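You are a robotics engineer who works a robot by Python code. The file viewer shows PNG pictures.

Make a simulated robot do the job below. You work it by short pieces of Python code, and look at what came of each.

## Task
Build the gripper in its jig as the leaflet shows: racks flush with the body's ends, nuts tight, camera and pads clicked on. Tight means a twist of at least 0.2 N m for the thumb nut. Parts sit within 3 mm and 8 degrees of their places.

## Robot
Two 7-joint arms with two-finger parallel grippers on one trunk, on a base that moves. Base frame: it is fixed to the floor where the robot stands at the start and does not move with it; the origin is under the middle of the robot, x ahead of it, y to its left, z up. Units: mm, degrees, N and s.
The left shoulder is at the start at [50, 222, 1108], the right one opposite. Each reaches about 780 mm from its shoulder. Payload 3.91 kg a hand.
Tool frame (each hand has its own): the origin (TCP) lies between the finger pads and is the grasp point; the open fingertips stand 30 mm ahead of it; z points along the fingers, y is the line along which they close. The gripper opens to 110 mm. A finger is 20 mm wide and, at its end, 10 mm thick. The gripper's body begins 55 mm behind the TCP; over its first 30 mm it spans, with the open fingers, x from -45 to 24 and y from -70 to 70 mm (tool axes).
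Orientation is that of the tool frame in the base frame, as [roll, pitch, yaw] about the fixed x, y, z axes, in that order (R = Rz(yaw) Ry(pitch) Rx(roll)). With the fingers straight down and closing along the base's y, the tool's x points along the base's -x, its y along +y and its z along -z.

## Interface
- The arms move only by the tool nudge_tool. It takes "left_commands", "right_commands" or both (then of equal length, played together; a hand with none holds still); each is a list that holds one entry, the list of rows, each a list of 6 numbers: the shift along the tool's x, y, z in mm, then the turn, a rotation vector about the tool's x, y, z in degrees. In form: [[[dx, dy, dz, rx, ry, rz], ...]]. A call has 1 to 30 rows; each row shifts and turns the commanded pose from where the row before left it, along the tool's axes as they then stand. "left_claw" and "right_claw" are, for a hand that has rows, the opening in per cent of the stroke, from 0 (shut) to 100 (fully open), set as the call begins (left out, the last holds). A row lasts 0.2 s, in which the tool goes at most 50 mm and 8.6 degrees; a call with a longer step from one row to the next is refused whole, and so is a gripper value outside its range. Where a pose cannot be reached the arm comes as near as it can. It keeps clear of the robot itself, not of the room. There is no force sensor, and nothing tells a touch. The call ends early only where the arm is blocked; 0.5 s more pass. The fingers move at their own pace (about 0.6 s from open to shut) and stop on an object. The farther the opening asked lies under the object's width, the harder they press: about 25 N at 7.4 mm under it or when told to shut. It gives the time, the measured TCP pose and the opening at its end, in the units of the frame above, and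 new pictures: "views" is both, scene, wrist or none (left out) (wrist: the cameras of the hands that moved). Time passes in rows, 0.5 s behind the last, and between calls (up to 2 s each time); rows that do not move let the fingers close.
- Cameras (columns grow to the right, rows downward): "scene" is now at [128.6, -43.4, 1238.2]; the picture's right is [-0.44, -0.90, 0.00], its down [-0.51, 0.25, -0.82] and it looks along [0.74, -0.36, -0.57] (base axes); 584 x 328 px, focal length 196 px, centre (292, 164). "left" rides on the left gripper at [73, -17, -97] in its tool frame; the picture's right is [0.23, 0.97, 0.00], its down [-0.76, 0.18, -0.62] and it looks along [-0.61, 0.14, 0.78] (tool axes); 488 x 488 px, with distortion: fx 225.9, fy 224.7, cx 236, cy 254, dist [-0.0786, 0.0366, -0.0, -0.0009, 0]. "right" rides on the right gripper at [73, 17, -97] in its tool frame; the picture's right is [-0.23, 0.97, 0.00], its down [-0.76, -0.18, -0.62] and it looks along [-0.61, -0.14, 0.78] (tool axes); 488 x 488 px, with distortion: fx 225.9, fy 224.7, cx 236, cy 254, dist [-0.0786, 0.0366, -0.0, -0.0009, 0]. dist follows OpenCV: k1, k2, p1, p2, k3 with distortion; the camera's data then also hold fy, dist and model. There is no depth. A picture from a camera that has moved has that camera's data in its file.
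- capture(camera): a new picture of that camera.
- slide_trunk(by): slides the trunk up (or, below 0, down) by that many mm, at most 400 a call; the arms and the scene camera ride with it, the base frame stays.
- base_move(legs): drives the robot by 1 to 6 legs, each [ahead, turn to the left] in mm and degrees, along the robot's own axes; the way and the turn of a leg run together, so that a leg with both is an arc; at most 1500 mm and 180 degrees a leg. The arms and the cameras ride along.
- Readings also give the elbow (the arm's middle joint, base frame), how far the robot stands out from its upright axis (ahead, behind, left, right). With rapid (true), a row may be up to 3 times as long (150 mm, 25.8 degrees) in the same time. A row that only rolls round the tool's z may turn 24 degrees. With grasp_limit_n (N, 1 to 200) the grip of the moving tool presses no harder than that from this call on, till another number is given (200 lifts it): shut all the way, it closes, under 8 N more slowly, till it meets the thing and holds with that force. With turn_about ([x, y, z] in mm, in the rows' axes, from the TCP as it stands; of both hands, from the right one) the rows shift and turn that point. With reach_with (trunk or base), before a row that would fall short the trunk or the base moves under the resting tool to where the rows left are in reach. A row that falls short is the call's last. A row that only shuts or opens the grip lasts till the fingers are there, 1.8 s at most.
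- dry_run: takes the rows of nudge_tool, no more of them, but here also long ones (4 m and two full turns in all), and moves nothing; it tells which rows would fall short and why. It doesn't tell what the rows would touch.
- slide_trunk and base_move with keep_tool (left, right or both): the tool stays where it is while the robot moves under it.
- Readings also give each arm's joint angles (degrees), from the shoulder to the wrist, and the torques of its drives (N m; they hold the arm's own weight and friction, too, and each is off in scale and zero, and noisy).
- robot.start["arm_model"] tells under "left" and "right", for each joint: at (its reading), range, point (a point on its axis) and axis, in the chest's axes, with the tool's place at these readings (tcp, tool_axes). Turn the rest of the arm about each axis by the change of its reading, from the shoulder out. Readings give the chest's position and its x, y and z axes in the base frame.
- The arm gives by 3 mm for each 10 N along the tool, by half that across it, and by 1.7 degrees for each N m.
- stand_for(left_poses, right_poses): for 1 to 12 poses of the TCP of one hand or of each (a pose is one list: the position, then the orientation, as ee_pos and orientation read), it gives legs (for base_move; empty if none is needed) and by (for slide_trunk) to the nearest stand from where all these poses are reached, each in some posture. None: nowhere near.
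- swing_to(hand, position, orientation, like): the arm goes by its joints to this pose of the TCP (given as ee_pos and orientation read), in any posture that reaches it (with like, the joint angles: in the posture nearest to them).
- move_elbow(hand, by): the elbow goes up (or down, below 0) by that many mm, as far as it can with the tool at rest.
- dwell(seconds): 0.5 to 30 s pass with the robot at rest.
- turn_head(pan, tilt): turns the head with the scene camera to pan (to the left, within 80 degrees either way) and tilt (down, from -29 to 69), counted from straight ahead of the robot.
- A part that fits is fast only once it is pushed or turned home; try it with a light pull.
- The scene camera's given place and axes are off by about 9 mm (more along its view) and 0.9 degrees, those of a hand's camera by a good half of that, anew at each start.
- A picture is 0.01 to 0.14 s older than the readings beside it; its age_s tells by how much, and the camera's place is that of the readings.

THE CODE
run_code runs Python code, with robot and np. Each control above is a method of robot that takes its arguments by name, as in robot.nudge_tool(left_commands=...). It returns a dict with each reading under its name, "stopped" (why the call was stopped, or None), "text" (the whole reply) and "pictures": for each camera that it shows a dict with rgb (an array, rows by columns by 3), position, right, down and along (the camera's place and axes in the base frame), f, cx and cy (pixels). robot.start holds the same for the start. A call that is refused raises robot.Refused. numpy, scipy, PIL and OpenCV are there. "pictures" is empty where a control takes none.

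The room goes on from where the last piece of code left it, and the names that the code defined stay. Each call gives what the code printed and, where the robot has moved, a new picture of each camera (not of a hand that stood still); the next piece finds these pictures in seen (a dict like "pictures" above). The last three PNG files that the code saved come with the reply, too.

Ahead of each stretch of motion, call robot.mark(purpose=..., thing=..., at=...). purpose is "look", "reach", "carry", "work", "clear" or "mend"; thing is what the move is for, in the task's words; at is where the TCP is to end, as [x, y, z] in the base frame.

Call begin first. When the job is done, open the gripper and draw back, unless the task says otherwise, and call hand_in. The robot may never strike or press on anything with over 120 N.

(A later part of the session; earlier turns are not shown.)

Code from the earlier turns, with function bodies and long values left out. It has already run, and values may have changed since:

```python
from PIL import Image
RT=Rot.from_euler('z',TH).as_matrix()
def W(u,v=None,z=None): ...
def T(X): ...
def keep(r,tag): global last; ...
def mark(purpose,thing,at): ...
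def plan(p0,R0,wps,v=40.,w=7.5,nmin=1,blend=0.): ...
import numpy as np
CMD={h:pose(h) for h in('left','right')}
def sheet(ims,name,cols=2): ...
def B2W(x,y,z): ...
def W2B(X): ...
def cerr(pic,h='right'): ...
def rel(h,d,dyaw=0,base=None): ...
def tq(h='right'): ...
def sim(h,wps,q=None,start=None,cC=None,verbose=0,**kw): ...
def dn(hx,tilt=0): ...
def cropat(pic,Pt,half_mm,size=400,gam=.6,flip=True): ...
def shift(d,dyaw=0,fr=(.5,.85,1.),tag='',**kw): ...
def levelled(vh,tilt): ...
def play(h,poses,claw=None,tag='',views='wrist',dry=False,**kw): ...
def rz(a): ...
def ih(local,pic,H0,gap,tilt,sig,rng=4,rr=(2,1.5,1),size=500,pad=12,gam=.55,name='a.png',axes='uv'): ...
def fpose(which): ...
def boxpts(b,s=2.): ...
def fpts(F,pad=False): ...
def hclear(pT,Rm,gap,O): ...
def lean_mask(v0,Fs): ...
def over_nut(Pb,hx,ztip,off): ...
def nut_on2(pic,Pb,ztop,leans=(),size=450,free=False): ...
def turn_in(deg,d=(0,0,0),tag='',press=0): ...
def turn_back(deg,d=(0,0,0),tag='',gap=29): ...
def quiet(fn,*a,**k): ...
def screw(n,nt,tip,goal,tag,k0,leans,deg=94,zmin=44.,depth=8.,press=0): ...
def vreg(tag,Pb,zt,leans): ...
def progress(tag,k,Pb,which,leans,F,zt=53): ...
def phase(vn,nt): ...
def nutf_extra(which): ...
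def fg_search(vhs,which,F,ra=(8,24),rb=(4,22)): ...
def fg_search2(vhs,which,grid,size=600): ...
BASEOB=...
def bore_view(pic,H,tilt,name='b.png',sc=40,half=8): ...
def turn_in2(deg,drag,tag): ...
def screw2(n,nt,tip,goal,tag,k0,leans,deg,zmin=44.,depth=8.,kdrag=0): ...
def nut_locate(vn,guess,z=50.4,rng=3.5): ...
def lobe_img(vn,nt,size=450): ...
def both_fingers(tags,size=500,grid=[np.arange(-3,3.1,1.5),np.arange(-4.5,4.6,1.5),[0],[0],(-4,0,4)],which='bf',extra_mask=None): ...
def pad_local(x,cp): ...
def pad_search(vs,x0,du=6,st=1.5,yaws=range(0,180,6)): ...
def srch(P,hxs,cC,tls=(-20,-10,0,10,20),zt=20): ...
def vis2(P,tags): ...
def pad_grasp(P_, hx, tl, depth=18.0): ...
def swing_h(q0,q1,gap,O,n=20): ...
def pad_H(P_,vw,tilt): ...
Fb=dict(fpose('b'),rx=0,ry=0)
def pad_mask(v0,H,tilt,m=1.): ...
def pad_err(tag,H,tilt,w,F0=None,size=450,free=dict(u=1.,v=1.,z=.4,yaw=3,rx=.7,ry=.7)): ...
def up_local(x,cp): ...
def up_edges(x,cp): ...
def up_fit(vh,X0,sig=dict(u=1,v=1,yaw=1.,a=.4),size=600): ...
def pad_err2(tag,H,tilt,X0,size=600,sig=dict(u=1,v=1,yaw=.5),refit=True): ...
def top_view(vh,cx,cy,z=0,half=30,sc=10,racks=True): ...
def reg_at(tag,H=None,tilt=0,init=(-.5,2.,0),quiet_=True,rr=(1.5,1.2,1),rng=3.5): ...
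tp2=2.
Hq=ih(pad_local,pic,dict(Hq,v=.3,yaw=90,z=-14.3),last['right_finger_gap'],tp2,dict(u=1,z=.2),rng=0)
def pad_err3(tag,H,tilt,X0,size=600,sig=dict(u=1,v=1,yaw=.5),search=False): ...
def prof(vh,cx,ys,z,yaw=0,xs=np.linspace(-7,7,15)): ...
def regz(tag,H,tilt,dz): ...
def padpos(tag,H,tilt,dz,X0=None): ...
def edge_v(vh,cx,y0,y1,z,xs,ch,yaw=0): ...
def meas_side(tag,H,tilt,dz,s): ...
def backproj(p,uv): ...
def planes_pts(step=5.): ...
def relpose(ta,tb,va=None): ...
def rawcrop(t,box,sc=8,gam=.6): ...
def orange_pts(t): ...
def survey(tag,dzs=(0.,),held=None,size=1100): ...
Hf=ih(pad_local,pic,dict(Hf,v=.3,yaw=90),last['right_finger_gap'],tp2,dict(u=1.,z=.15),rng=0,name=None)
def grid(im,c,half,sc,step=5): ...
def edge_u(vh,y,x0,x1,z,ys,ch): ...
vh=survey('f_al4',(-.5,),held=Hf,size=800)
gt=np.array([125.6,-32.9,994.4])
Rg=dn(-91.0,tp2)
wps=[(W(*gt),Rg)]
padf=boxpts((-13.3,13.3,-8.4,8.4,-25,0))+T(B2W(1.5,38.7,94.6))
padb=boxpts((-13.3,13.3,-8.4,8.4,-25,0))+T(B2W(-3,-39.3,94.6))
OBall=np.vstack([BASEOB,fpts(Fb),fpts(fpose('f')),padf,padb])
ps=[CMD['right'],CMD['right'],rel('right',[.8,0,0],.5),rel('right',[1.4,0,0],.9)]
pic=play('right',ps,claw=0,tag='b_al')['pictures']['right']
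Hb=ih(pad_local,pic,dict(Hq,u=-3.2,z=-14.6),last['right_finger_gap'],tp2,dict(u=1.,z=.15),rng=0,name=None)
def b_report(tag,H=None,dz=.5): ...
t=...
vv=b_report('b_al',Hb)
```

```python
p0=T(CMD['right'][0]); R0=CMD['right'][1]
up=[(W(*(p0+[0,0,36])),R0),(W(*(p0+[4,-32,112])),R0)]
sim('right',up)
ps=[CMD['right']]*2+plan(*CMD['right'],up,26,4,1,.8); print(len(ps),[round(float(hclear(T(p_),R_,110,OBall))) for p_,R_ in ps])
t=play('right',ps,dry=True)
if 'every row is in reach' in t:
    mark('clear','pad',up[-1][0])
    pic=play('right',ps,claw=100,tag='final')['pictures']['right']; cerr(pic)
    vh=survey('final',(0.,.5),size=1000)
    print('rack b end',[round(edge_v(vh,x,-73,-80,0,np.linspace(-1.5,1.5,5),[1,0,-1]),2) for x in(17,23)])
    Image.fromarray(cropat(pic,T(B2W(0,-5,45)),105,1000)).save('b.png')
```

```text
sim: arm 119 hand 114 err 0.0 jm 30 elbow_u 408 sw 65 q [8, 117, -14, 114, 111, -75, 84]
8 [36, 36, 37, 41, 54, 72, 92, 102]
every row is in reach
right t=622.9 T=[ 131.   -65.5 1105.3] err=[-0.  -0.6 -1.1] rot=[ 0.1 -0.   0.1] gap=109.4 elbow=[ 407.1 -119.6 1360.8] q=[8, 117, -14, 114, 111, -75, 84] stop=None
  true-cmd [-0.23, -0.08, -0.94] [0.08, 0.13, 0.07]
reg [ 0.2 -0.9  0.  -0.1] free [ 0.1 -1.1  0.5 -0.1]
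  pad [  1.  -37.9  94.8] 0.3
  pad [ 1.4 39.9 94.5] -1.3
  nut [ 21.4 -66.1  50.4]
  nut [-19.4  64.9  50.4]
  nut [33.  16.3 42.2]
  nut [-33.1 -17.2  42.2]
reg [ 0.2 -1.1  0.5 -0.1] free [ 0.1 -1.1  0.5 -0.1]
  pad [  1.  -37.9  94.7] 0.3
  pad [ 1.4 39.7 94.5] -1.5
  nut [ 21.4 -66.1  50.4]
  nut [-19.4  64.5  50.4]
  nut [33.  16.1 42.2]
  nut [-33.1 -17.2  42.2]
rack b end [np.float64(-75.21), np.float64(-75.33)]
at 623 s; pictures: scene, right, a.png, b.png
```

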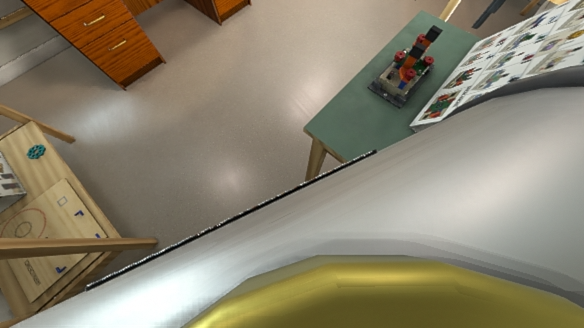

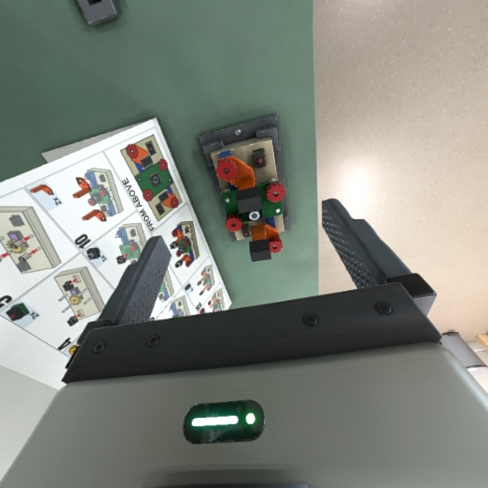

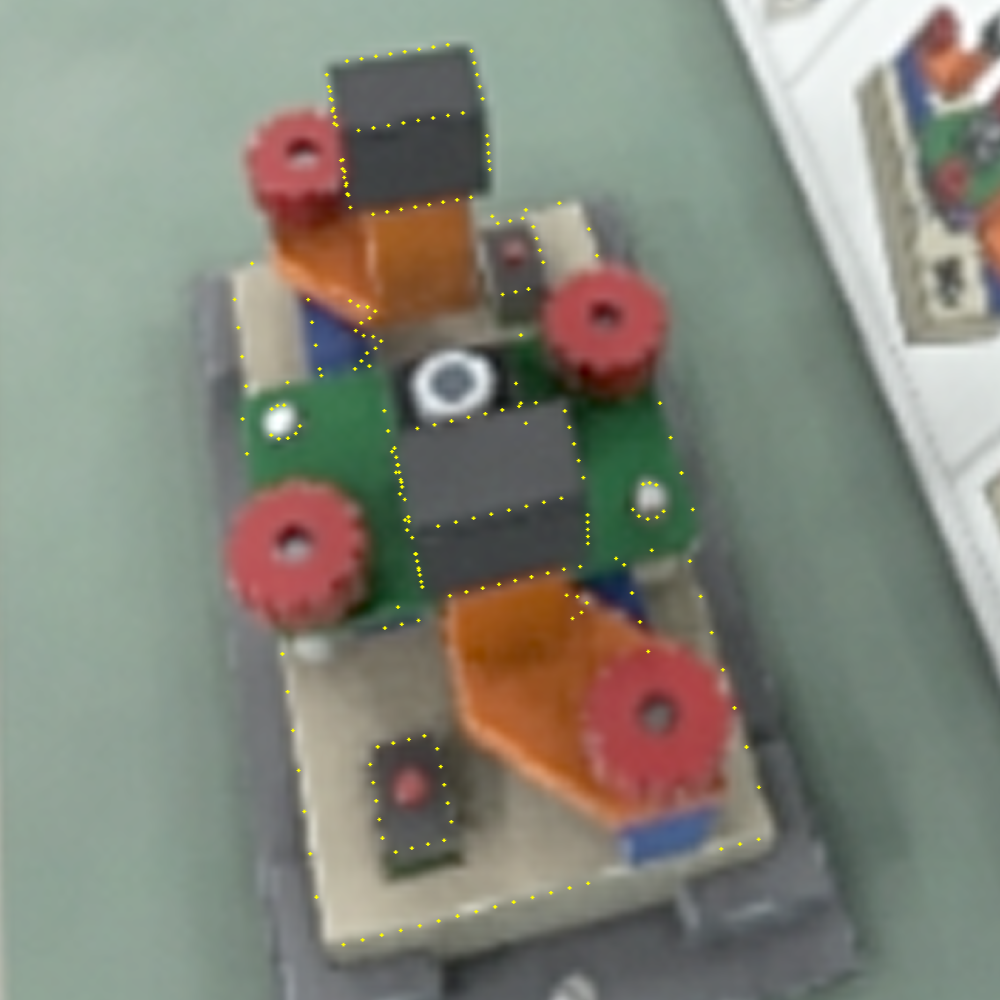

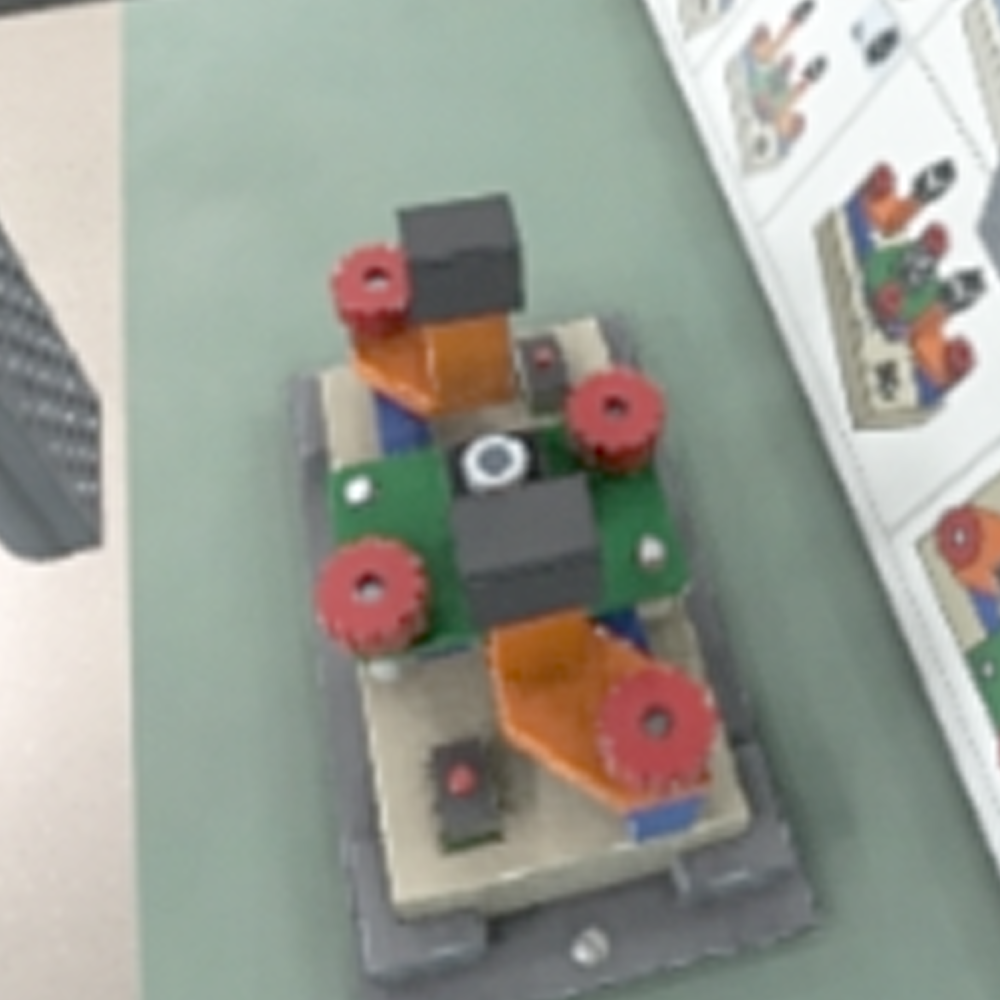

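Request:
hand_in()

```text
Handed in.
```

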